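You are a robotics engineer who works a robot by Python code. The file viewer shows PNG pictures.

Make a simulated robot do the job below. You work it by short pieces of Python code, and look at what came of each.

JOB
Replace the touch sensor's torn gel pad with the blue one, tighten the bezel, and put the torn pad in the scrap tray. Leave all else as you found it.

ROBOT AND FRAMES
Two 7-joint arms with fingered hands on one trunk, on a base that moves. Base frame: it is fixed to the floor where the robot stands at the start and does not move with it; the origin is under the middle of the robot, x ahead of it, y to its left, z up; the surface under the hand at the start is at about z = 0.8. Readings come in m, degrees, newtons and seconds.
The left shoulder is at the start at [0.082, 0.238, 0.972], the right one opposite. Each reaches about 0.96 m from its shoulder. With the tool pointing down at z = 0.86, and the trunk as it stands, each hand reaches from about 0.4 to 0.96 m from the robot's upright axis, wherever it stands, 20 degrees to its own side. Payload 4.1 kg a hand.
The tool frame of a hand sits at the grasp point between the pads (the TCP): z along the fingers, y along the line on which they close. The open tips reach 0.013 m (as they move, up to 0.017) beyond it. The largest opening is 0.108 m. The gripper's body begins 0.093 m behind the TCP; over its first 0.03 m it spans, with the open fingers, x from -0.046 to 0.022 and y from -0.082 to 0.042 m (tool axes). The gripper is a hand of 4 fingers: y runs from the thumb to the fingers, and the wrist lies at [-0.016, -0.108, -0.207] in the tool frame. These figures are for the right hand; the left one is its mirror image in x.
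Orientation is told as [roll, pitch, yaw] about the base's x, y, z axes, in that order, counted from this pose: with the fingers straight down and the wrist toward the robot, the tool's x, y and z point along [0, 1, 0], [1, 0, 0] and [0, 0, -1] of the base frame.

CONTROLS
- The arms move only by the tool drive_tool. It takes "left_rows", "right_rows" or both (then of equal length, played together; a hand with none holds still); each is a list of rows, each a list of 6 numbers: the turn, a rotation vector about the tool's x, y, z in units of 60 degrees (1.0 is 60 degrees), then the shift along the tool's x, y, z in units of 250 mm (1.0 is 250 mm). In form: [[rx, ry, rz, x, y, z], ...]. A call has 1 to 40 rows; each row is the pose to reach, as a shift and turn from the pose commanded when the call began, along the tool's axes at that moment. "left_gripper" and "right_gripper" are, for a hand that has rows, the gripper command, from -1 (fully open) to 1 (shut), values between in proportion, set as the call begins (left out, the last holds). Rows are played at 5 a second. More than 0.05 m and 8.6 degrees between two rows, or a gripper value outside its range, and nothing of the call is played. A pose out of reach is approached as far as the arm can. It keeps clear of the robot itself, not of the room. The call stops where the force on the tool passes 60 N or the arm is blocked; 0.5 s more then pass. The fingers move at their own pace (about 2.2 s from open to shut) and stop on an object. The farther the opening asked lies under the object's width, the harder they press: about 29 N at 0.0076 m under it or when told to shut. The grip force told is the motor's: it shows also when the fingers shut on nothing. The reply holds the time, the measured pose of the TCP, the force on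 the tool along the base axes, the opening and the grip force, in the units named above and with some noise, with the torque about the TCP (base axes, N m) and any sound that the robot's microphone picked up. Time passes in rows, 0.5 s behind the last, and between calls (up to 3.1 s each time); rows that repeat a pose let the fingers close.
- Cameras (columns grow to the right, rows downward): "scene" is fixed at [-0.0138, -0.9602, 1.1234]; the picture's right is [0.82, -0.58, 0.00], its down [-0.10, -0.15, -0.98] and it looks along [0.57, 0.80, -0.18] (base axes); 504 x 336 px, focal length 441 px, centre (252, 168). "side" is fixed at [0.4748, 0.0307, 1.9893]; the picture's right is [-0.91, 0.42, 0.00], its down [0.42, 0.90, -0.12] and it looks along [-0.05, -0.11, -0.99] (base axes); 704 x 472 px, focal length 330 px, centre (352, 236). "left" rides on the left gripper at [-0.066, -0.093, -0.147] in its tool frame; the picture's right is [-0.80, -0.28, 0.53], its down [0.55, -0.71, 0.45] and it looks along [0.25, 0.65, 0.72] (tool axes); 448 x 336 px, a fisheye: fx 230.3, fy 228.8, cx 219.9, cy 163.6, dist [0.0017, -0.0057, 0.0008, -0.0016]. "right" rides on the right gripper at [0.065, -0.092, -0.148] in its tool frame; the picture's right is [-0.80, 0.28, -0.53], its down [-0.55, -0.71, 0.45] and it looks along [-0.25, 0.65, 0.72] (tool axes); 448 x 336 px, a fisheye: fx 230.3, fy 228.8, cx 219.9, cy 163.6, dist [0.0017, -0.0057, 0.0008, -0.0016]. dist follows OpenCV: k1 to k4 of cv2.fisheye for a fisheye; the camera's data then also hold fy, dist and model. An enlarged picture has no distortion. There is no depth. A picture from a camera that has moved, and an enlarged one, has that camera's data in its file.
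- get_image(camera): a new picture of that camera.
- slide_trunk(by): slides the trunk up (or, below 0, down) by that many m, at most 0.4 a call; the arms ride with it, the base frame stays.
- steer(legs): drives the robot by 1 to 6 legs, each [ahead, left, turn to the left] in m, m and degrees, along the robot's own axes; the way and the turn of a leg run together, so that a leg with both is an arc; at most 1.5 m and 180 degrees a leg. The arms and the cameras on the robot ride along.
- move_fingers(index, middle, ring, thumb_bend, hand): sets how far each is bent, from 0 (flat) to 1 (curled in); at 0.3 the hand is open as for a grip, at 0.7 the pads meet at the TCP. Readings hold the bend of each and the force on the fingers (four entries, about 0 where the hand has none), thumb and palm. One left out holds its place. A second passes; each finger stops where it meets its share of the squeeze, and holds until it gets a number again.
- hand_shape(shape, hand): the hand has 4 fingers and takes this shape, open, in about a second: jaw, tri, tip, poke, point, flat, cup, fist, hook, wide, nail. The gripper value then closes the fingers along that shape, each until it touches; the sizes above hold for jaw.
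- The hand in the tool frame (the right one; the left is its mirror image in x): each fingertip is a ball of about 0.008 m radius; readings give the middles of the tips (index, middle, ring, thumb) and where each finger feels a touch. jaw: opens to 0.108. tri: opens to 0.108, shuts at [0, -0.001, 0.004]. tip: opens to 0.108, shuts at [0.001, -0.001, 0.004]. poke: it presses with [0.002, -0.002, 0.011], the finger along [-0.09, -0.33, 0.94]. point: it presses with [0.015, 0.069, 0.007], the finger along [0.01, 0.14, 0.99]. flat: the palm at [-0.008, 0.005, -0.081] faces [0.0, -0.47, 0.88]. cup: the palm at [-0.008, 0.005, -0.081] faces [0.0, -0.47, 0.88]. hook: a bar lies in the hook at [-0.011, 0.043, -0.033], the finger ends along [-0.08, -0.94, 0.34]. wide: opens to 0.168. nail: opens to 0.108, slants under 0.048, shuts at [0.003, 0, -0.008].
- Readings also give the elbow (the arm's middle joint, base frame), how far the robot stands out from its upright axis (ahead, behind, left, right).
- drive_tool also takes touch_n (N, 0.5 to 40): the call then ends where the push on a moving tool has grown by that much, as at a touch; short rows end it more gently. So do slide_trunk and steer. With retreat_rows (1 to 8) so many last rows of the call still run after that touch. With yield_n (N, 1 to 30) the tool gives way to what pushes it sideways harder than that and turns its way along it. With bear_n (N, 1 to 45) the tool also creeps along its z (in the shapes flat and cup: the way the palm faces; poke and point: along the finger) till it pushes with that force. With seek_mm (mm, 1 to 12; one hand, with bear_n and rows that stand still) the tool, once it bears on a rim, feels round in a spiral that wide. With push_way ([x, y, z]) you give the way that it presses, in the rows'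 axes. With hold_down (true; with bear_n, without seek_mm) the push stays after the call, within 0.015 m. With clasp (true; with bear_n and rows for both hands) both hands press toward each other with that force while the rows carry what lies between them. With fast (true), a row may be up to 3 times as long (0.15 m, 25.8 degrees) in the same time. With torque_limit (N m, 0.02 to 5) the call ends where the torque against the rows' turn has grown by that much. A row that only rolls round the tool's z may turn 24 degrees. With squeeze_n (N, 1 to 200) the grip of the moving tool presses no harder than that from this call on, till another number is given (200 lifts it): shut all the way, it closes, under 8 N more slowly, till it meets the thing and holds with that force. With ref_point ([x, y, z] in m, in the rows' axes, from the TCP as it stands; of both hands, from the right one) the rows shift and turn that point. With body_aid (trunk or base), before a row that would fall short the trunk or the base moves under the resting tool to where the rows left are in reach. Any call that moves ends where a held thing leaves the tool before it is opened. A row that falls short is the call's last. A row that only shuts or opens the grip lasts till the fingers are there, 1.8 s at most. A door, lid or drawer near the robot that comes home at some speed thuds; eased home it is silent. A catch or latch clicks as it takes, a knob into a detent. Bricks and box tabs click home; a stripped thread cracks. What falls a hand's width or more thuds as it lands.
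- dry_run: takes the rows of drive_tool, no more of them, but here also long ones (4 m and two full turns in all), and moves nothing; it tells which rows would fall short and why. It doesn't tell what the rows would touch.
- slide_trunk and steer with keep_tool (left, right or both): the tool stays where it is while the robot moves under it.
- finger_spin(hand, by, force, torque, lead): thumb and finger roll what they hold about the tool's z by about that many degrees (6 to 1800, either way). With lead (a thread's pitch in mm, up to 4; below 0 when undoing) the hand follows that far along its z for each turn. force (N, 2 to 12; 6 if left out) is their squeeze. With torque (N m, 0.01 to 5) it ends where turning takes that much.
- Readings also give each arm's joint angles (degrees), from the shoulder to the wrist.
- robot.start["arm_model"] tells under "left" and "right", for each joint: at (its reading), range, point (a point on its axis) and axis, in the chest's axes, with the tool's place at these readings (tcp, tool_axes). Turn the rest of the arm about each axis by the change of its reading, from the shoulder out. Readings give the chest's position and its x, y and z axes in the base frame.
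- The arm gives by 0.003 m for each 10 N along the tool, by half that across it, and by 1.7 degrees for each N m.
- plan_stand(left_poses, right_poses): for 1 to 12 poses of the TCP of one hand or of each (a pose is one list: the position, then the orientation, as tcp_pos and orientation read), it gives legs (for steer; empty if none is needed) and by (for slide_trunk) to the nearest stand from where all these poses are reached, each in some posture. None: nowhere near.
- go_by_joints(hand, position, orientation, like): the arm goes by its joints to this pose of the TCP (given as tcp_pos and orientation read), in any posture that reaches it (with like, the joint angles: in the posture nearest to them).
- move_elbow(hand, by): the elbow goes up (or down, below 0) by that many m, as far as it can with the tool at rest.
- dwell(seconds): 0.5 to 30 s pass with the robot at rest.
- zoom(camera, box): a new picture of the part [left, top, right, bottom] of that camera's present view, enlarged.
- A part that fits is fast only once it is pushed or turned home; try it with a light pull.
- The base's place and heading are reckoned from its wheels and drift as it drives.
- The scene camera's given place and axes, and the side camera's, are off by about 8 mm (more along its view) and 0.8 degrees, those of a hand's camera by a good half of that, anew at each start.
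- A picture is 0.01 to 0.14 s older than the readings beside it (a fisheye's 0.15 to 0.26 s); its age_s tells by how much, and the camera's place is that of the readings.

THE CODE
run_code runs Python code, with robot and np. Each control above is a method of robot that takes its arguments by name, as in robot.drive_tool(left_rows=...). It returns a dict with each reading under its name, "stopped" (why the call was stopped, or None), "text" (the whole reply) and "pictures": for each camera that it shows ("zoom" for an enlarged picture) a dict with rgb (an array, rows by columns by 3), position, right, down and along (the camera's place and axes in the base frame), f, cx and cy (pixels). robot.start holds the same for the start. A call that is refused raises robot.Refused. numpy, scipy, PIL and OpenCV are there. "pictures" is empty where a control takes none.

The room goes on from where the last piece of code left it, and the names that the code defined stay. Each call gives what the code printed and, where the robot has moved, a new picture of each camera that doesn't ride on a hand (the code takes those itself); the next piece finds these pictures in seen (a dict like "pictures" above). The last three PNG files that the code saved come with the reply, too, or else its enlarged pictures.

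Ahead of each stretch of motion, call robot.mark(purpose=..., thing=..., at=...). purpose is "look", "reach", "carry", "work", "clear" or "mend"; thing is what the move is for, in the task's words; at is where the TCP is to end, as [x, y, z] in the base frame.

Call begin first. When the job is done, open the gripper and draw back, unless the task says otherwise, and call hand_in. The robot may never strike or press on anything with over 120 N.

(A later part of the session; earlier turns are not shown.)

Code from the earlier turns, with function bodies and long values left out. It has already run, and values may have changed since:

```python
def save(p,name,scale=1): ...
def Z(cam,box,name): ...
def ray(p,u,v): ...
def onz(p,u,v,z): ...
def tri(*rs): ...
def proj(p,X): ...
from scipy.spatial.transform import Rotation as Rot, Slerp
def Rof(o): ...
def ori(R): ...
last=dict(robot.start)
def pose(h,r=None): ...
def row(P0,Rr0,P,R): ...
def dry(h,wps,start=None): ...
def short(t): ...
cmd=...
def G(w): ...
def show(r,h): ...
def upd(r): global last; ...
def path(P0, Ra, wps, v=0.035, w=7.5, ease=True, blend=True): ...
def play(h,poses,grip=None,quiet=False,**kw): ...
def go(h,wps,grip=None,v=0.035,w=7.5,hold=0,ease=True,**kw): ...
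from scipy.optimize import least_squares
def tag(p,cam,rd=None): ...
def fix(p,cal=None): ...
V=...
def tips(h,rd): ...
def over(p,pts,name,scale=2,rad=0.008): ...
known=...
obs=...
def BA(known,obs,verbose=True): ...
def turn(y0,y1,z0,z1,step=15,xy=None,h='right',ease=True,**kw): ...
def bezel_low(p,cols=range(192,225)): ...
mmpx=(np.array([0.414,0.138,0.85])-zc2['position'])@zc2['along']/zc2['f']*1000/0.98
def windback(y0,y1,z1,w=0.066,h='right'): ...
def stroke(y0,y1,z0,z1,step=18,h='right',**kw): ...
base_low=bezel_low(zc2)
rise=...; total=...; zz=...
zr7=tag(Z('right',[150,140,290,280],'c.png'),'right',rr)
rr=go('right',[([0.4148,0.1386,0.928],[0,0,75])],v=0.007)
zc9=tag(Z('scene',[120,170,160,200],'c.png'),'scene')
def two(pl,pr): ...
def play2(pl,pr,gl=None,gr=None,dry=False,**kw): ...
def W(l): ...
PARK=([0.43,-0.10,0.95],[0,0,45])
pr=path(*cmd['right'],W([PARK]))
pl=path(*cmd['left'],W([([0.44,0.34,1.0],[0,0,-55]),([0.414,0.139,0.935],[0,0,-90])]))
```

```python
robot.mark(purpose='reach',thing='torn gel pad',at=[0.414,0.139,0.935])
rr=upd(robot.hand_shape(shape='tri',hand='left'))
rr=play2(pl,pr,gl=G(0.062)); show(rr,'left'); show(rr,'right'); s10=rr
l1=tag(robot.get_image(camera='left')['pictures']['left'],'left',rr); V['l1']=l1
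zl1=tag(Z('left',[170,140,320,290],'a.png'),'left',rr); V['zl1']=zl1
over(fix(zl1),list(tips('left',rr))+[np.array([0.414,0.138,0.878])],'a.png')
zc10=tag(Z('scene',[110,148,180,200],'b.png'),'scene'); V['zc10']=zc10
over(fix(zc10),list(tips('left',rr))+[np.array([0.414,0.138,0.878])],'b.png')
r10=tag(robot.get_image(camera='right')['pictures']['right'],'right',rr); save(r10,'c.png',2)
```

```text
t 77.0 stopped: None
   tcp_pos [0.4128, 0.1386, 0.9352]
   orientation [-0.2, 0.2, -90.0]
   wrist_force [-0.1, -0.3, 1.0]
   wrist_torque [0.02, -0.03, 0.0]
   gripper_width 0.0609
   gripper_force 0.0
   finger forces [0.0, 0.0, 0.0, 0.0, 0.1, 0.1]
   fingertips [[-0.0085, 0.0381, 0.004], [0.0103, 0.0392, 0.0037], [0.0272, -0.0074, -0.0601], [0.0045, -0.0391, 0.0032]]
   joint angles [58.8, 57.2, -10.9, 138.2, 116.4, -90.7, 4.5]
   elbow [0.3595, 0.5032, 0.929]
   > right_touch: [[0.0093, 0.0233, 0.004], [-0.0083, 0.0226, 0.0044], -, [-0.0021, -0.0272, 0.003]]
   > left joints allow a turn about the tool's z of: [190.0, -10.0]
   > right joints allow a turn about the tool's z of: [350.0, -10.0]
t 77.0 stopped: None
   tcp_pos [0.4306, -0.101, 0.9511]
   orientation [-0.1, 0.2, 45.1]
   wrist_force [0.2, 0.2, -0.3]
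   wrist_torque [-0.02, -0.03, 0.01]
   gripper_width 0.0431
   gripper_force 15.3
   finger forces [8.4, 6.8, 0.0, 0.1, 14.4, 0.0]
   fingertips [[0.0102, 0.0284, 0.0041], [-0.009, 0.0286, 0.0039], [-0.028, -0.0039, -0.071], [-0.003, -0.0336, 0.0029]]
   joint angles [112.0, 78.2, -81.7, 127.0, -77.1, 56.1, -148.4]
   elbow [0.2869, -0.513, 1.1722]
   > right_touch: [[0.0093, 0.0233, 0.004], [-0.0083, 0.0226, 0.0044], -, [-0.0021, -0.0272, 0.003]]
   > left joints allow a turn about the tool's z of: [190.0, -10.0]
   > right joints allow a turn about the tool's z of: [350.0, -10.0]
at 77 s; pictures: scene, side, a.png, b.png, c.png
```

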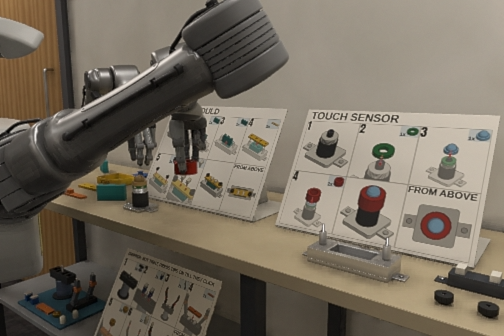

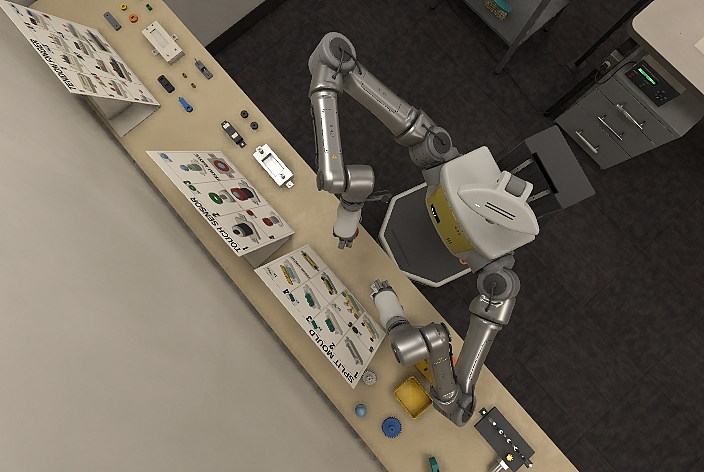

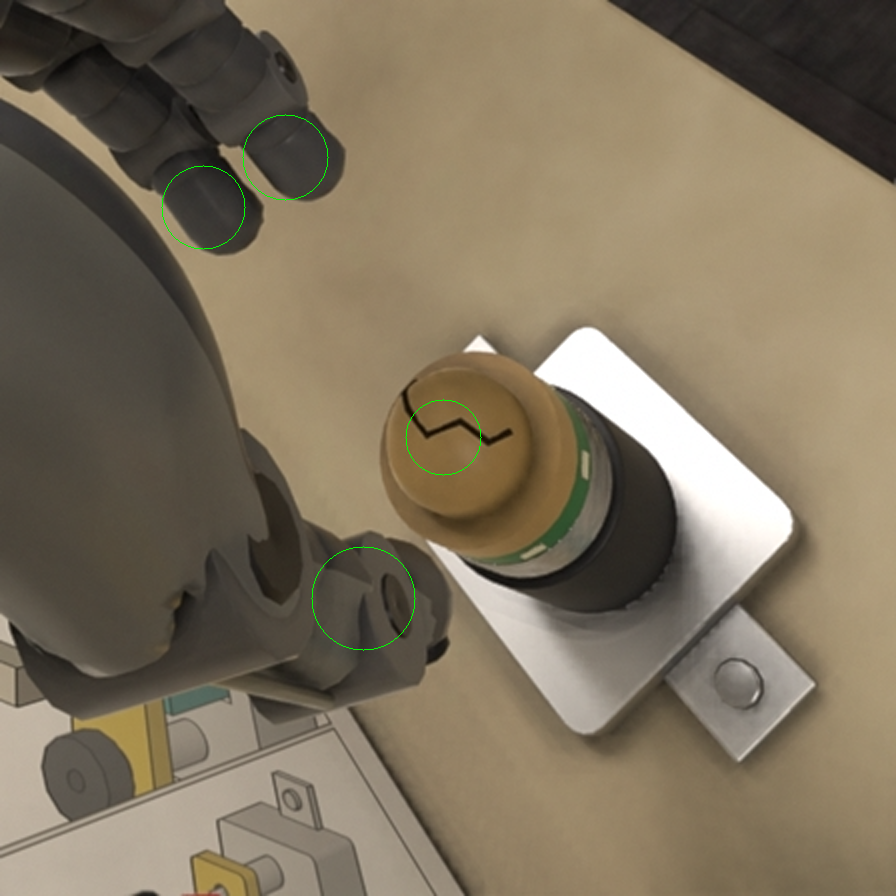

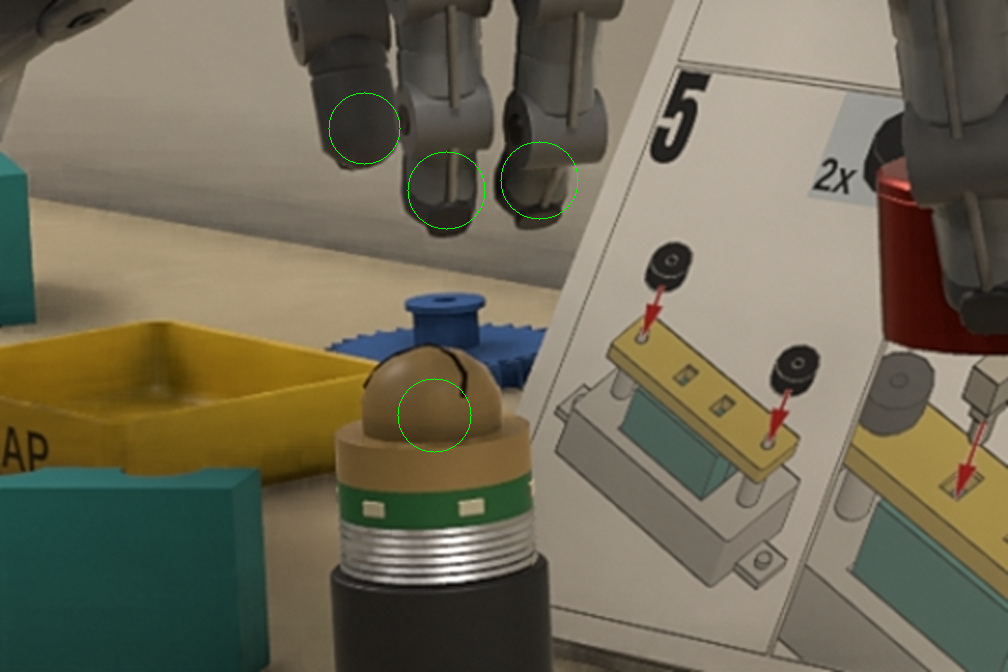

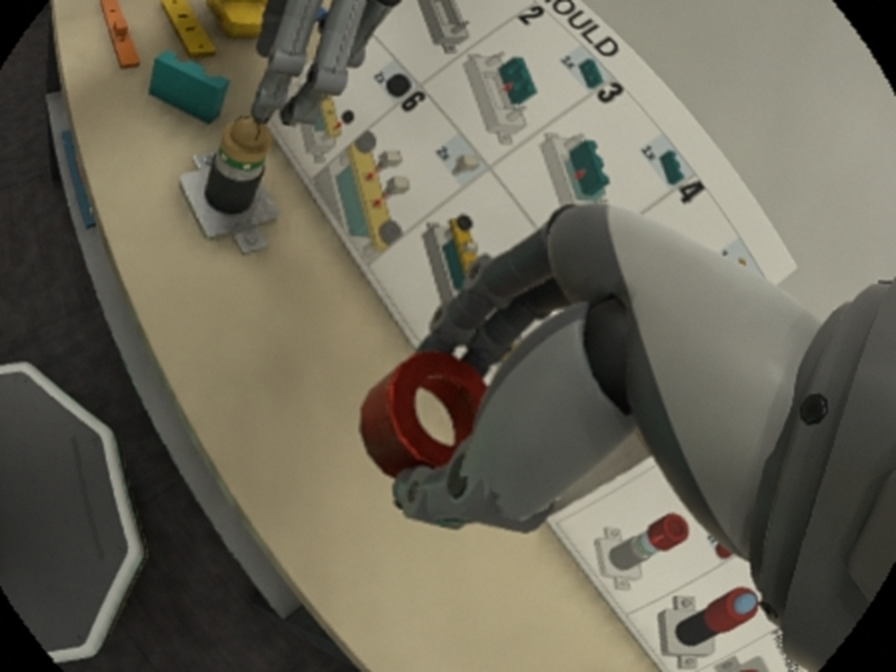

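```python
AM=robot.start['arm_model']
def fk(h,q,rd=None):
    rd=rd or last; m=AM[h]; R=np.eye(3); t=np.zeros(3); pts=[]
    for i in range(7):
        p=np.array(m['point'][i]); a=np.array(m['axis'][i]); a=a/np.linalg.norm(a)
        pts.append(R@p+t)
        Ri=Rot.from_rotvec(a*np.radians(q[i]-m['at'][i])).as_matrix()
        t=R@(p-Ri@p)+t; R=R@Ri
    Cx=np.array(rd['chest axes']).T; c=np.array(rd['chest position'])
    P=c+Cx@(R@np.array(m['tcp'])+t); Rt=Cx@R@np.array(m['tool_axes']).T
    return P,Rt,np.array([c+Cx@p for p in pts])
P,Rt,pts=fk('left',last['left_joint angles']); print(P,ori(Rt),pts.round(3))
def ik(h,P,R,q0,ez=None):
    rg=np.array(AM[h]['range'])
    def f(q):
        p,r,pts=fk(h,q); e=list((p-P)*100)+list(Rot.from_matrix(r@R.T).as_rotvec()*30)
        if ez is not None: e.append((pts[3][2]-ez)*10)
        return np.array(e+list((q-q0)*1e-4))
    s=least_squares(f,np.clip(q0,rg[:,0]+.1,rg[:,1]-.1),bounds=(rg[:,0],rg[:,1])); p,r,pts=fk(h,s.x)
    return s.x,np.linalg.norm(p-P),pts
for nm,Pt,o in (('hover',[0.414,0.138,0.935],[0,0,-90]),('grip',[0.414,0.138,0.875],[0,0,-90]),('tray',[0.465,0.49,0.85],[0,0,-30]),('blue',[0.646,0.45,0.815],[0,0,-20])):
    q=np.array(last['left_joint angles'],float)
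    for ez in (0.87,0.93,1.0,1.05,1.1,1.15,1.2):
        q,e,pts=ik('left',np.array(Pt),Rof(o),q,ez); print(nm,ez,q.round(0),round(e,4),pts[3].round(3),pts[5].round(3))
```

```text
[0.40981491 0.13719042 0.93777782] [ 2.12277011e-02  2.58572337e-01 -9.00780139e+01] [[0.071 0.164 0.969]
 [0.089 0.235 0.98 ]
 [0.164 0.319 0.958]
 [0.359 0.503 0.93 ]
 [0.379 0.426 1.006]
 [0.426 0.245 1.145]
 [0.426 0.212 1.101]]
hover 0.87 [  55.   44.   -2.  138.  113. -104.    9.] 0.0 [0.387 0.452 0.87 ] [0.43  0.246 1.142]
hover 0.93 [ 58.  58. -12. 138. 116. -90.   3.] 0.0 [0.356 0.506 0.93 ] [0.43  0.246 1.142]
hover 1.0 [ 66.  70. -25. 138. 120. -76.  -3.] 0.0 [0.322 0.54  1.   ] [0.43  0.246 1.142]
hover 1.05 [ 74.  77. -37. 138. 123. -68.  -7.] 0.0 [0.299 0.55  1.05 ] [0.43  0.246 1.142]
hover 1.1 [ 88.  82. -53. 138. 128. -60. -13.] 0.0 [0.277 0.55  1.1  ] [0.43  0.246 1.142]
hover 1.15 [106.  85. -75. 138. 133. -53. -19.] 0.0 [0.256 0.541 1.15 ] [0.43  0.246 1.142]
hover 1.2 [126.  84. -99. 137. 140. -46. -28.] 0.0 [0.236 0.522 1.2  ] [0.43  0.246 1.142]
grip 0.87 [ 49.  54. -12. 142. 108. -91.   1.] 0.0 [0.342 0.502 0.87 ] [0.43  0.246 1.082]
grip 0.93 [ 54.  64. -21. 142. 110. -79.  -2.] 0.0 [0.323 0.535 0.93 ] [0.43  0.246 1.082]
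grip 1.0 [ 63.  74. -35. 142. 113. -67.  -7.] 0.0 [0.302 0.554 1.   ] [0.43  0.246 1.082]
grip 1.05 [ 74.  80. -49. 142. 116. -58. -10.] 0.0 [0.288 0.557 1.05 ] [0.43  0.246 1.082]
grip 1.1 [ 89.  83. -67. 143. 120. -50. -15.] 0.0 [0.274 0.551 1.1  ] [0.43  0.246 1.082]
grip 1.15 [108.  84. -89. 142. 125. -43. -20.] 0.0 [0.262 0.537 1.15 ] [0.43  0.246 1.082]
grip 1.2 [ 126.   81. -109.  141.  132.  -36.  -29.] 0.0 [0.252 0.514 1.2  ] [0.43  0.246 1.082]
tray 0.87 [ -1.  72.  31. 124.  92. -87.  -0.] 0.0 [0.095 0.608 0.87 ] [0.379 0.558 1.057]
tray 0.93 [-11.  82.  32. 124.  96. -75.  -1.] 0.0 [0.066 0.62  0.93 ] [0.379 0.558 1.057]
tray 1.0 [-26.  92.  38. 123. 102. -62.  -3.] 0.0 [0.046 0.62  1.   ] [0.379 0.558 1.057]
tray 1.05 [-46.  98.  52. 122. 106. -54.  -6.] 0.0 [0.04  0.613 1.05 ] [0.379 0.558 1.057]
tray 1.1 [-66. 100.  68. 121. 109. -49.  -8.] 0.0001 [0.04  0.606 1.079] [0.379 0.558 1.057]
tray 1.15 [-66. 100.  68. 121. 109. -49.  -8.] 0.0003 [0.04  0.606 1.079] [0.38  0.558 1.057]
tray 1.2 [-66. 100.  68. 121. 109. -49.  -8.] 0.0005 [0.04  0.606 1.079] [0.38  0.558 1.057]
blue 0.87 [ 33.  66.  -9. 105.  71. -81.   9.] 0.0 [0.248 0.568 0.87 ] [0.55  0.502 1.022]
blue 0.93 [ 37.  77. -22. 106.  78. -69.  12.] 0.0 [0.23  0.589 0.93 ] [0.55  0.502 1.022]
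blue 1.0 [ 49.  87. -43. 106.  85. -56.  15.] 0.0 [0.219 0.595 1.   ] [0.55  0.502 1.022]
blue 1.05 [ 67.  91. -68. 107.  90. -46.  15.] 0.0 [0.218 0.59  1.05 ] [0.55  0.502 1.022]
blue 1.1 [  93.   92. -101.  107.   94.  -37.   15.] 0.0 [0.223 0.576 1.1  ] [0.55  0.502 1.022]
blue 1.15 [ 116.   88. -131.  106.  102.  -27.   12.] 0.0 [0.234 0.551 1.15 ] [0.55  0.502 1.022]
blue 1.2 [ 127.   81. -147.  105.  114.  -20.    5.] 0.0001 [0.25  0.523 1.187] [0.55  0.502 1.022]
at 77 s; pictures: none, as the robot has not moved
```

```python
robot.mark(purpose='reach',thing='torn gel pad',at=[0.4142,0.1385,0.876])
rr=upd(robot.move_elbow(hand='left',by=0.12)); print(rr['left_elbow'],rr['left_tcp_pos'],rr['stopped'])
rr=go('left',[([0.4142,0.1385,0.8762],[0,0,-90])],v=0.018); s11=rr
zl2=tag(Z('left',[170,130,320,280],'a.png'),'left',rr); V['zl2']=zl2
zc11=tag(Z('scene',[115,165,165,202],'b.png'),'scene')
zr11=tag(Z('right',[85,40,155,110],'c.png'),'right',rr)
print(tips('left',rr).round(4))
```

```text
[0.2968, 0.5513, 1.0489] [0.4131, 0.1389, 0.935] None
t 79.7 stopped: None
   tcp_pos [0.4125, 0.1377, 0.876]
   orientation [-0.3, 0.2, -90.0]
   wrist_force [-0.2, 0.1, 0.2]
   wrist_torque [0.01, -0.03, 0.0]
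   gripper_width 0.0609
   gripper_force 0.0
   finger forces [0.0, 0.0, 0.0, 0.0, 0.1, 0.0]
   fingertips [[-0.0085, 0.0381, 0.004], [0.0103, 0.0392, 0.0037], [0.0272, -0.0074, -0.0601], [0.0045, -0.0391, 0.0032]]
   joint angles [69.6, 77.2, -41.1, 142.4, 116.1, -63.0, -7.4]
   elbow [0.2946, 0.5556, 1.0236]
   > right_touch: [[0.0087, 0.0227, 0.0033], [-0.0077, 0.0239, 0.003], -, [-0.0024, -0.0272, 0.0026]]
   > left joints allow a turn about the tool's z of: [190.0, 0.0]
[[0.404  0.0996 0.8719]
 [0.4228 0.0985 0.8721]
 [0.44   0.1449 0.936 ]
 [0.417  0.1768 0.8729]]
at 80 s; pictures: scene, side, a.png, b.png, c.png
```

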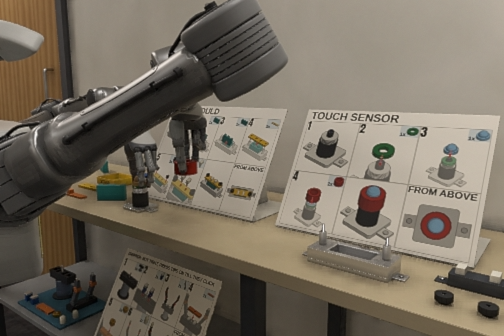

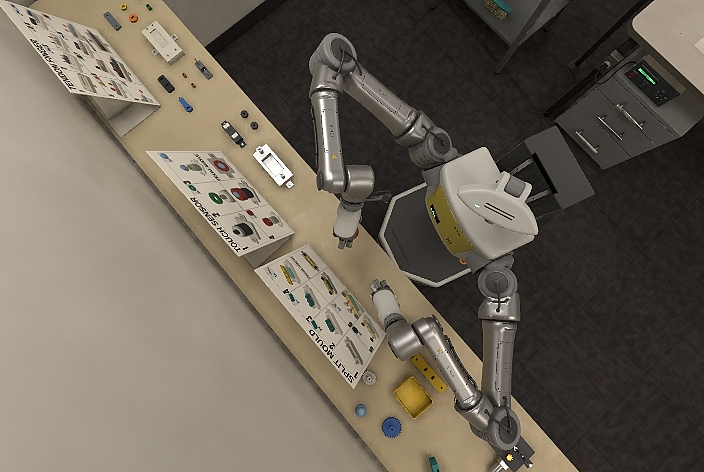

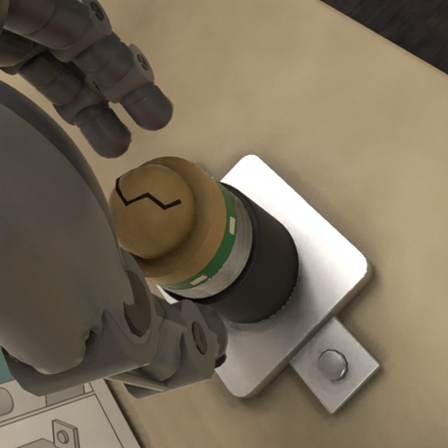

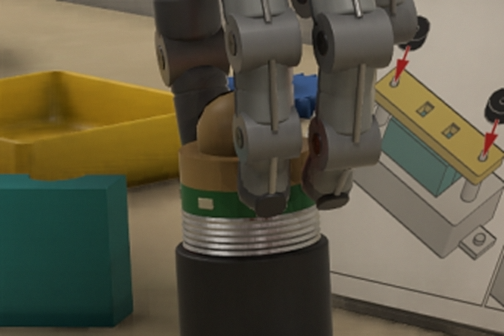

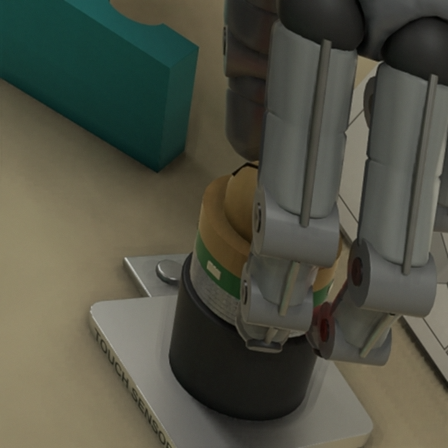

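```python
p=(np.array([0.415,0.1385,0.8766]),Rof([0,0,-90]))
rr=play('left',[p,p,p,p],grip=1.0,squeeze_n=7); s12=rr
zl3=tag(Z('left',[170,130,320,280],'a.png'),'left',rr); V['zl3']=zl3
zc12=tag(Z('scene',[115,165,165,202],'b.png'),'scene')
zr12=tag(Z('right',[85,40,155,110],'c.png'),'right',rr)
print(tips('left',rr).round(4))
```

```text
t 82.2 stopped: None
   tcp_pos [0.4135, 0.139, 0.8772]
   orientation [-0.2, 0.2, -90.0]
   wrist_force [-0.7, -0.2, -1.1]
   wrist_torque [-0.01, -0.02, -0.01]
   gripper_width 0.0337
   gripper_force 6.1
   finger forces [2.5, 2.2, 0.1, 0.1, 4.9, 0.1]
   fingertips [[-0.0096, 0.0223, 0.0035], [0.0098, 0.0225, 0.0045], [0.0266, -0.0059, -0.0689], [0.0025, -0.0272, 0.0031]]
   joint angles [69.6, 77.1, -41.0, 142.3, 116.1, -63.1, -7.5]
   elbow [0.2946, 0.5556, 1.0236]
   > left_mean force: [-0.16, -0.15, -0.19]
   > left_touch: [[-0.0081, 0.0168, 0.0044], [0.0069, 0.0172, 0.0049], -, [0.0009, -0.0198, 0.0025]]
   > right_mean force: [-0.23, 0.08, -0.61]
   > right_touch: [[0.0092, 0.0234, 0.0044], [-0.0083, 0.0227, 0.0037], -, [-0.0022, -0.0266, 0.0032]]
   > left joints allow a turn about the tool's z of: [190.0, 0.0]
[[0.4039 0.1167 0.8737]
 [0.4233 0.1165 0.8726]
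 [0.4403 0.1447 0.946 ]
 [0.416  0.1662 0.8742]]
at 82 s; pictures: scene, side, a.png, b.png, c.png
```

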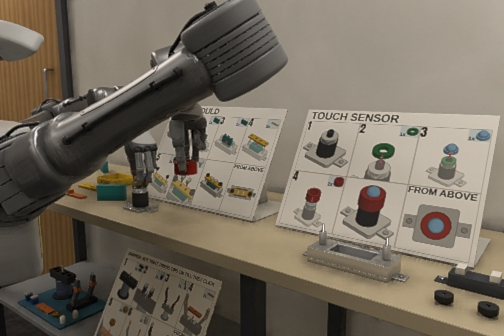

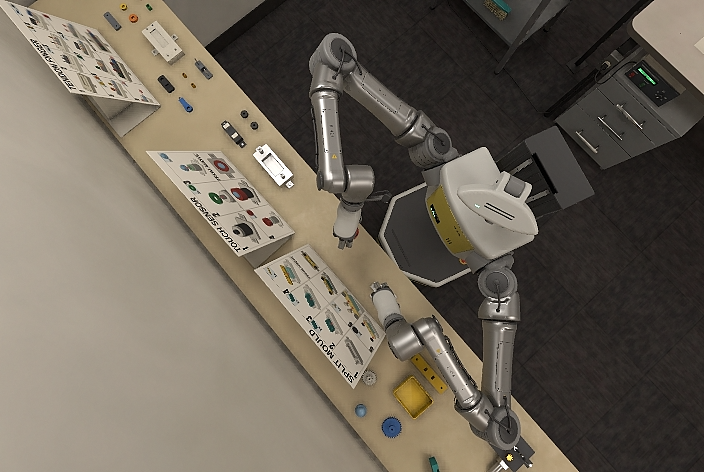

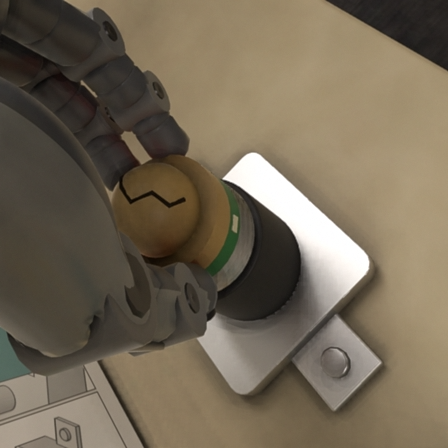

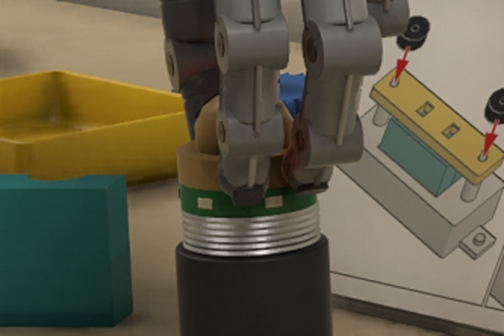

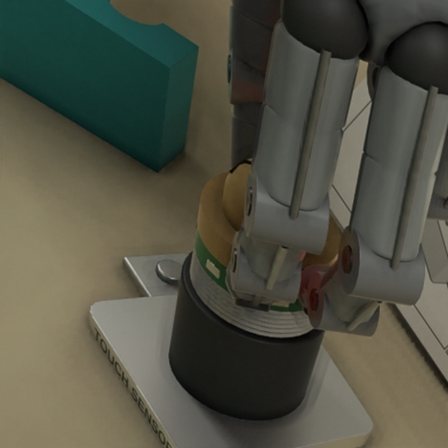

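```python
robot.mark(purpose='carry',thing='torn gel pad',at=[0.415,0.1385,0.915])
rr=go('left',[([0.415,0.1385,0.915],[0,0,-90])],v=0.008); s13=rr
zl4=tag(Z('left',[170,130,320,280],'a.png'),'left',rr); V['zl4']=zl4
zc13=tag(Z('scene',[112,158,172,202],'b.png'),'scene')
zr13=tag(Z('right',[85,35,155,105],'c.png'),'right',rr)
```

```text
t 84.1 stopped: None
   tcp_pos [0.4124, 0.139, 0.9154]
   orientation [-0.2, 0.2, -90.0]
   wrist_force [0.6, 0.0, 0.1]
   wrist_torque [-0.02, -0.01, 0.05]
   gripper_width 0.0326
   gripper_force 7.1
   finger forces [3.3, 3.2, 0.0, 0.0, 6.1, 0.0]
   fingertips [[-0.0083, 0.0232, 0.0035], [0.0098, 0.0225, 0.0045], [0.0276, -0.0054, -0.0715], [0.0025, -0.0257, 0.0035]]
   joint angles [73.7, 77.2, -38.0, 139.5, 121.9, -66.4, -7.0]
   elbow [0.2983, 0.5517, 1.0414]
   > left_touch: [[-0.0075, 0.0182, 0.0043], [0.0066, 0.0175, 0.0044], -, [0.0013, -0.0197, 0.0033]]
   > right_touch: [[0.0082, 0.0226, 0.0041], [-0.0079, 0.0229, 0.0034], -, [-0.0036, -0.0269, 0.0028]]
   > left joints allow a turn about the tool's z of: [190.0, -10.0]
at 84 s; pictures: scene, side, a.png, b.png, c.png
```

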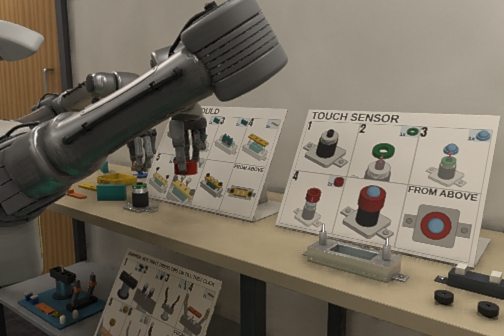

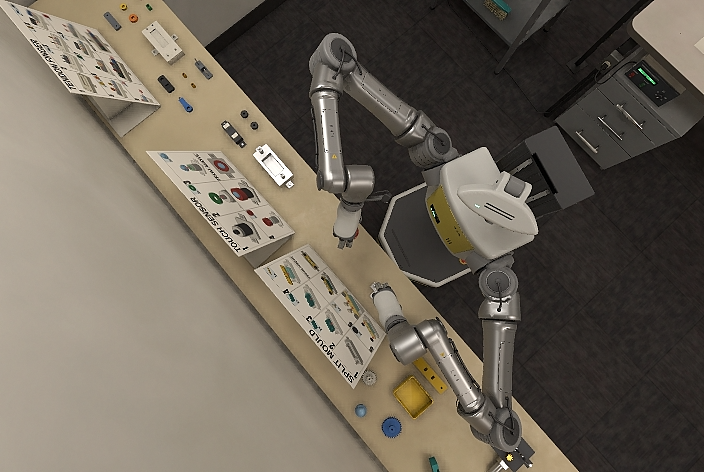

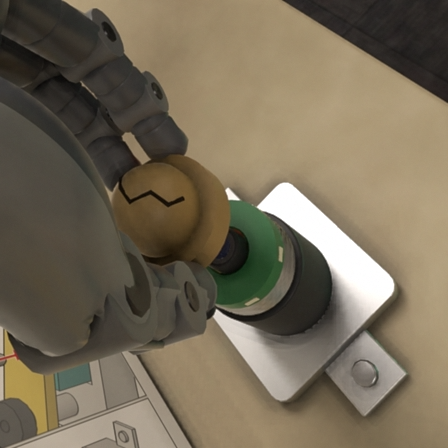

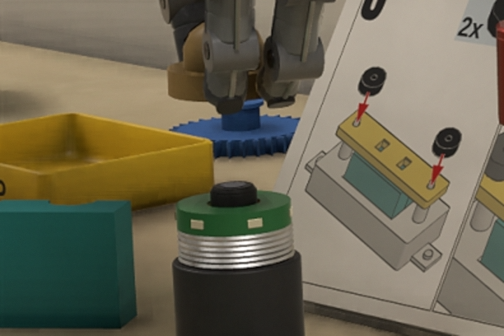

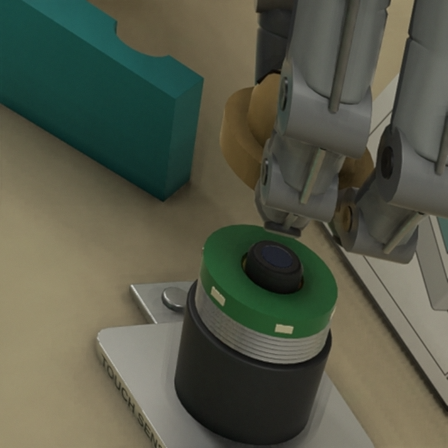

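```python
obs['bolt2']+= [('zl1',(738/2,683/2),2),('zl2',(332,364),2),('zl3',(335,362),2),('zl4',(365,373),2)]
obs['tab2a']+= [('zl1',(815/2,685/2),2),('zl2',(381,368),2),('zl4',(408,375),2)]
obs['tab2b']=[('zs',(444,414),2),('zr1',(37,312),2),('zl1',(739/2,761/2),2),('zl2',(333,414),2),('zl4',(367,417),2)]
T10=tips('left',s10)
known2=known+[('zl1',(301/2,159/2),T10[0],3),('zl1',(221/2,212/2),T10[1],3)]
obs['dome']=[('zl1',(459/2,443/2),2),('zl2',(152,208),2),('zc9',(246,115),3),('zs',(368,261),3)]
PT=BA(known2,obs)
ztf=fix(V['zt'])
cs=[onz(ztf,*uv,0.822) for uv in ((320,297),(247,362),(328,468),(405,402))]; print(np.round(cs,3),np.mean(cs,0))
e=[onz(fix(V['zb']),*uv,0.80) for uv in ((0,130),(272,472))]; print(e)
n=np.cross(e[1]-e[0],[0,0,1]); n/=np.linalg.norm(n); print(n,(e[0]-PT['blue'])@n)
TR=np.mean(cs,0)[:2]
ps=path(*cmd['left'],W([([0.425,0.30,0.925],[0,0,-82]),([*TR,0.885],[0,0,-68]),([*TR,0.8185],[0,0,-68])]))
print(len(ps),robot.dry_run(left_rows=[row(*cmd['left'],p,R) for p,R in ps])['text'])
```

```text
scene [-0.6 -1.6 -0.3] [-0.11  0.48 -0.79]
side [ 1.4 -1.4 -0.5] [-0.16 -0.34 -0.13]
left [ 4.   0.1 -3. ] [0.31 0.3  0.23]
right [-0.5 -3.2 -3.7] [0.11 0.29 0.62]
crk1 [0.4155 0.1394 0.8926] [0.5 0.7 1.1] [('zs', [-0.2, -1.4]), ('zr0', [-0.2, -0.7]), ('zr1', [-0.3, 0.2])]
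crk2 [0.4108 0.1447 0.8923] [0.5 0.6 1.1] [('zs', [-0.2, -0.3]), ('zr0', [-0.1, -0.1]), ('zr1', [-0.1, 0.1])]
crk0 [0.4059 0.128  0.8846] [0.5 0.7 0.8] [('zs', [-0.8, 0.5]), ('zr0', [-0.1, 0.0]), ('zr1', [0.4, -0.8]), ('zc1b', [-0.6, 0.2]), ('zc', [-0.7, 0.3])]
bez [0.4139 0.1394 0.8772] [0.6 0.9 1. ] [('zs', [-0.3, 1.2]), ('zc', [-1.1, -0.0]), ('zr1', [3.6, -1.9]), ('zc1b', [0.3, 2.5])]
bolt1 [0.4261 0.0936 0.8071] [0.7 0.9 1.2] [('zs', [1.7, -0.5]), ('zc', [0.4, 0.2]), ('zr0', [0.3, -1.2])]
bolt2 [0.4009 0.1842 0.8069] [0.6 0.7 1.1] [('zs', [0.8, 0.5]), ('zc', [1.7, 0.1]), ('zr1', [0.3, 0.1]), ('zl1', [-0.3, 0.7]), ('zl2', [0.9, -0.0]), ('zl3', [0.6, -2.4]), ('zl4', [-1.0, 0.7])]
tab2a [0.3873 0.1904 0.8036] [0.6 0.7 2.2] [('zs', [0.2, -0.1]), ('zr1', [-0.7, 0.5]), ('zl1', [0.4, 1.3]), ('zl2', [0.1, -2.5]), ('zl4', [-1.4, 0.2])]
tab2b [0.4086 0.197  0.8056] [0.6 0.7 2.1] [('zs', [-0.3, -0.6]), ('zr1', [-0.2, 2.5]), ('zl1', [0.1, 1.4]), ('zl2', [-0.0, -0.7]), ('zl4', [-2.2, -0.2])]
cardTL [0.6018 0.3035 1.0663] [4.6 2.5 2.9] [('side', [2.1, 0.7]), ('l0', [0.2, -0.2]), ('scene', [1.8, 0.6])]
cardTR [ 0.7187 -0.1033  1.0657] [3.5 1.8 2.4] [('side', [1.4, 0.4]), ('scene', [0.6, 0.4]), ('r0', [0.4, -0.2])]
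cardBL [0.4621 0.2576 0.8049] [1.3 1.2 6.1] [('zt', [-0.5, 1.9]), ('l0', [0.2, 0.2]), ('r1', [0.2, -0.1])]
cardBR [ 0.5763 -0.1434  0.807 ] [2.3 2.3 2.9] [('scene', [-0.1, -0.3]), ('r0', [0.3, 0.4]), ('r1', [-2.1, 0.1])]
blue [0.6492 0.4526 0.8054] [2.1 1.6 4. ] [('zb', [-0.0, -0.0]), ('zl0', [-0.0, 0.0])]
gearb [0.5759 0.5415 0.8212] [2.1 2.7 2.6] [('l0', [-0.0, -0.1]), ('zc1b', [-0.1, 0.0])]
gearw [0.578  0.3671 0.8151] [1.9 1.8 5.3] [('l0', [1.0, 0.2]), ('zt', [-0.3, 0.8])]
yh1 [0.4017 0.3797 0.807 ] [1.  1.4 5.7] [('l0', [0.2, 0.2]), ('zt', [-0.3, 0.2])]
yh2 [0.3676 0.4961 0.817 ] [ 1.8  5.1 15. ] [('l0', [0.0, 0.0]), ('zt', [-0.0, 0.0])]
dome [0.4138 0.139  0.8786] [0.6 0.8 1. ] [('zl1', [0.8, -0.1]), ('zl2', [0.4, 0.8]), ('zc9', [0.2, -1.5]), ('zs', [-1.3, -1.9])]
zf1 [-1.9  3.3]
zf1 [0.1 0.3]
zr1 [ 8.7 -5. ]
zc1b [ 0.2 -2.1]
zc1b [-1.2 -1. ]
zl1 [-0.4  0.3]
zl1 [-2. -1.]
[[0.441 0.416 0.822]
 [0.521 0.437 0.822]
 [0.497 0.544 0.822]
 [0.413 0.523 0.822]] [0.46814145 0.48008564 0.822     ]
[array([0.72861001, 0.38165819, 0.8       ]), array([0.69629731, 0.500136  , 0.8       ])]
[ 0.96476264  0.26312174 -0.        ] 0.05795367432234569
14 every row is in reach
left fingertips at the last pose, as now bent (base frame): [[0.467, 0.455, 0.815], [0.484, 0.462, 0.815], [0.49, 0.494, 0.889], [0.459, 0.505, 0.816]]
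at 84 s; pictures: scene, side
```

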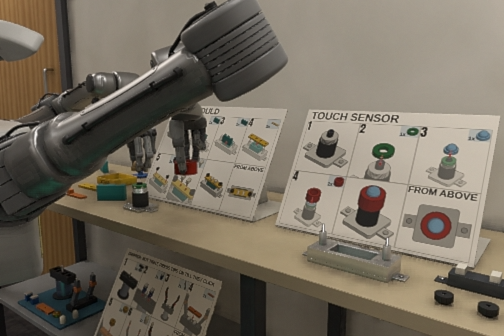

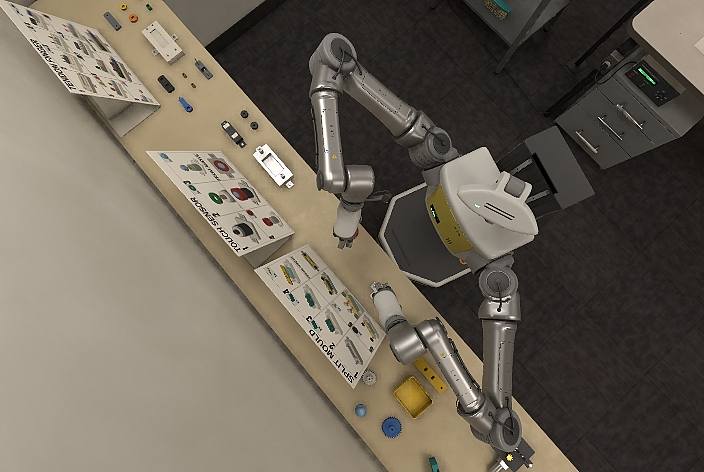

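```python
za=Z('side',[420,372,570,472],'a.png')
zb2=Z('scene',[0,140,130,226],'b.png')
```

```text
at 84 s; pictures: a.png, b.png
```

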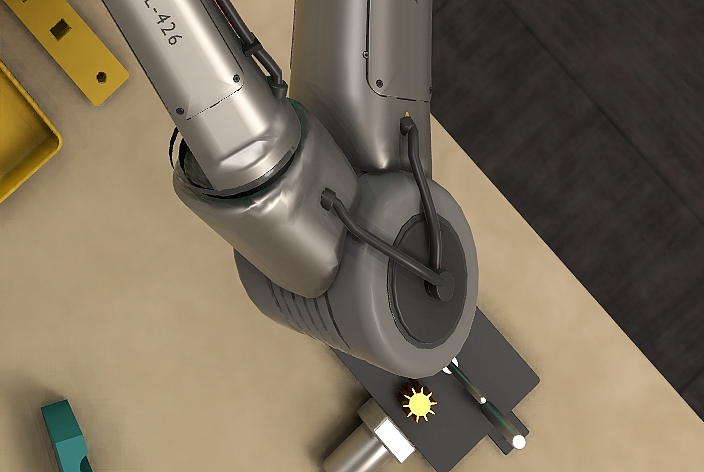

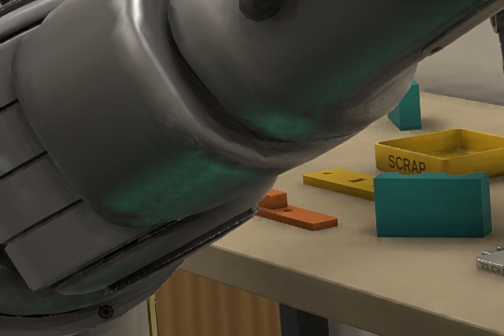

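```python
robot.mark(purpose='carry',thing='torn gel pad',at=[float(TR[0]),float(TR[1]),0.82])
rr=go('left',[([0.425,0.30,0.925],[0,0,-82]),([*TR,0.89],[0,0,-68]),([*TR,0.85],[0,0,-68])]); s14=rr
l5=tag(robot.get_image(camera='left')['pictures']['left'],'left',rr); V['l5']=l5
over(fix(l5),cs+[PT['blue']],'a.png',rad=0.004)
zc14=tag(Z('scene',[70,155,150,210],'b.png'),'scene')
```

```text
t 88.0 stopped: None
   tcp_pos [0.467, 0.4793, 0.8513]
   orientation [0.1, -0.1, -68.1]
   wrist_force [0.6, -0.1, -0.6]
   wrist_torque [0.02, -0.02, 0.04]
   gripper_width 0.0325
   gripper_force 7.0
   finger forces [3.0, 3.0, 0.0, 0.0, 5.9, 0.0]
   fingertips [[-0.0098, 0.0226, 0.0042], [0.0092, 0.0223, 0.0042], [0.0276, -0.0054, -0.0715], [0.0025, -0.0257, 0.0035]]
   joint angles [42.7, 110.9, -40.4, 109.5, 141.2, -64.4, -59.8]
   elbow [0.0989, 0.6004, 1.1033]
   > left_touch: [[-0.0084, 0.0174, 0.005], [0.0072, 0.017, 0.0034], -, [0.001, -0.02, 0.003]]
   > right_touch: [[0.0086, 0.0228, 0.0045], [-0.007, 0.0227, 0.0048], -, [-0.0025, -0.0269, 0.0036]]
   > left joints allow a turn about the tool's z of: [150.0, -50.0]
at 88 s; pictures: scene, side, a.png, b.png
```

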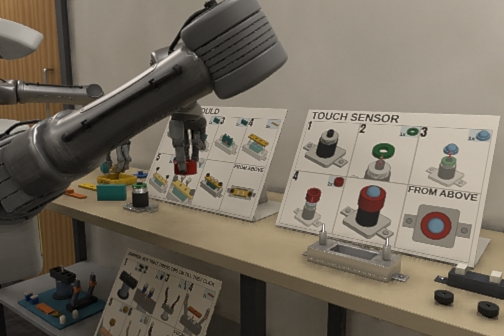

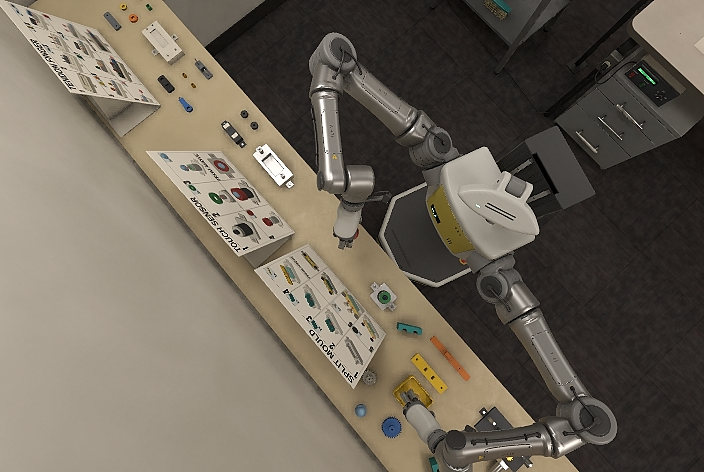

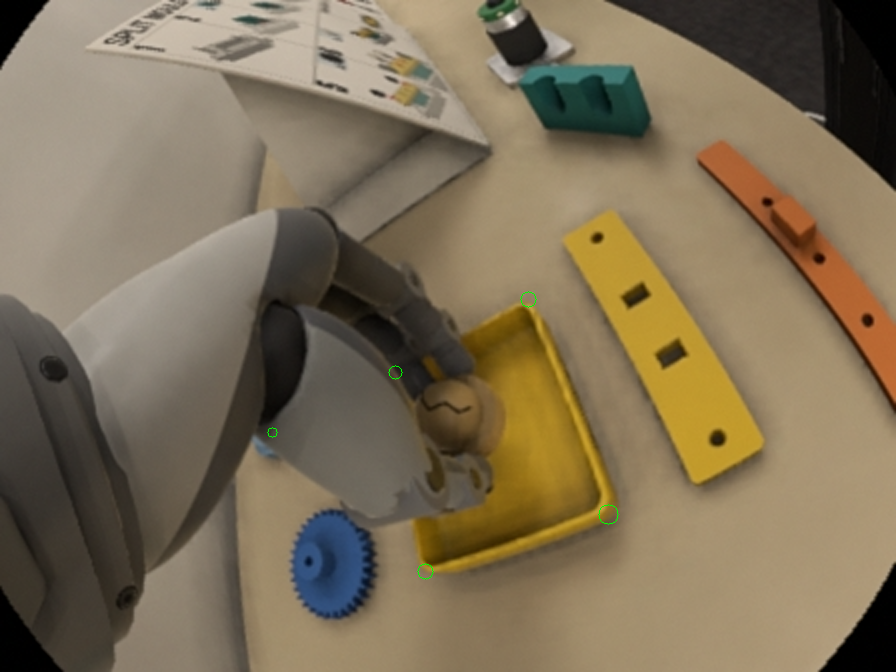

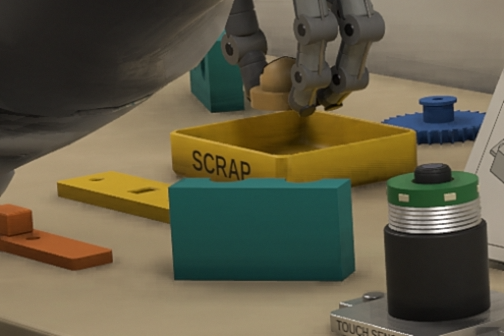

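```python
TR2=TR+[0.001,0.002]
rr=go('left',[([*TR2,0.8175],[0,0,-68])],v=0.012)
robot.mark(purpose='clear',thing='torn gel pad',at=[float(TR2[0]),float(TR2[1]),0.86])
P,R=cmd['left']
rr=play('left',[(P,R),(P+[0,0,0.008],R),(P+[0,0,0.025],R),(P+[0.002,0,0.045],R)],grip=G(0.047),quiet=True); print(rr['stopped'],rr['left_gripper_width'],[l for l in rr['text'].split('\n') if not l.startswith(('left_','right_'))])
BP=PT['blue'][:2]
robot.mark(purpose='reach',thing='blue gel pad',at=[float(BP[0]),float(BP[1]),0.86])
rr=go('left',[([0.53,0.47,0.885],[0,0,-60]),([*BP,0.865],[0,0,-45])],grip=G(0.06)); s15=rr
l6=tag(robot.get_image(camera='left')['pictures']['left'],'left',rr); V['l6']=l6; save(l6,'a.png',2)
zl6=tag(Z('left',[170,140,320,290],'b.png'),'left',rr); V['zl6']=zl6
over(fix(zl6),list(tips('left',rr))+[np.array([*BP,0.8125])],'b.png')
zs6=Z('side',[335,365,455,445],'c.png')
```

```text
t 89.5 stopped: None
   tcp_pos [0.4682, 0.4815, 0.8182]
   orientation [0.0, -0.2, -68.1]
   wrist_force [-0.5, 0.6, 0.3]
   wrist_torque [0.0, -0.01, -0.03]
   gripper_width 0.0327
   gripper_force 6.9
   finger forces [3.1, 3.5, 0.1, 0.0, 6.4, 0.1]
   fingertips [[-0.0098, 0.0226, 0.0042], [0.0092, 0.0223, 0.0042], [0.0276, -0.0054, -0.0715], [0.0025, -0.0257, 0.0035]]
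   joint angles [40.3, 109.8, -42.3, 110.2, 140.0, -60.9, -61.9]
   elbow [0.1026, 0.6026, 1.0973]
   > left_touch: [[-0.0079, 0.0167, 0.005], [0.0076, 0.0167, 0.0043], -, [0.0007, -0.02, 0.0033]]
   > right_touch: [[0.0089, 0.0233, 0.005], [-0.0071, 0.0224, 0.0042], -, [-0.0014, -0.027, 0.0031]]
   > left joints allow a turn about the tool's z of: [150.0, -50.0]
None 0.0464 ['clock: 91.7', "left joints allow a turn about the tool's z of: [140.0, -60.0]", 'trunk travel left (down, up): [-0.473, 0.467]', 'robot x, y, heading: [0.0013, 0.0016, -0.1]', 'stands out: [0.528, 0.289, 0.675, 0.584]', 'chest position: [0.0022, 0.001, 0.9664]', 'chest axes: [[1.0, 0.0, -0.0029], [0.0, 1.0, -0.0011], [0.0029, 0.0011, 1.0]]']
t 93.6 stopped: None
   tcp_pos [0.6475, 0.4506, 0.8663]
   orientation [-0.3, 0.1, -45.2]
   wrist_force [-0.1, -0.1, -0.5]
   wrist_torque [-0.03, 0.01, -0.02]
   gripper_width 0.0593
   gripper_force 0.2
   finger forces [0.0, 0.0, 0.1, 0.0, 0.1, 0.0]
   fingertips [[-0.0085, 0.0366, 0.0043], [0.0091, 0.0381, 0.0042], [0.0265, -0.0068, -0.0605], [0.004, -0.0384, 0.003]]
   joint angles [60.5, 85.0, -44.7, 93.4, 110.2, -67.1, -22.8]
   elbow [0.2456, 0.5852, 1.021]
   > right_touch: [[0.0093, 0.023, 0.0048], [-0.0079, 0.0229, 0.0042], -, [-0.0022, -0.0268, 0.0026]]
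   > left joints allow a turn about the tool's z of: [80.0, -210.0]
at 94 s; pictures: scene, side, a.png, b.png, c.png
```

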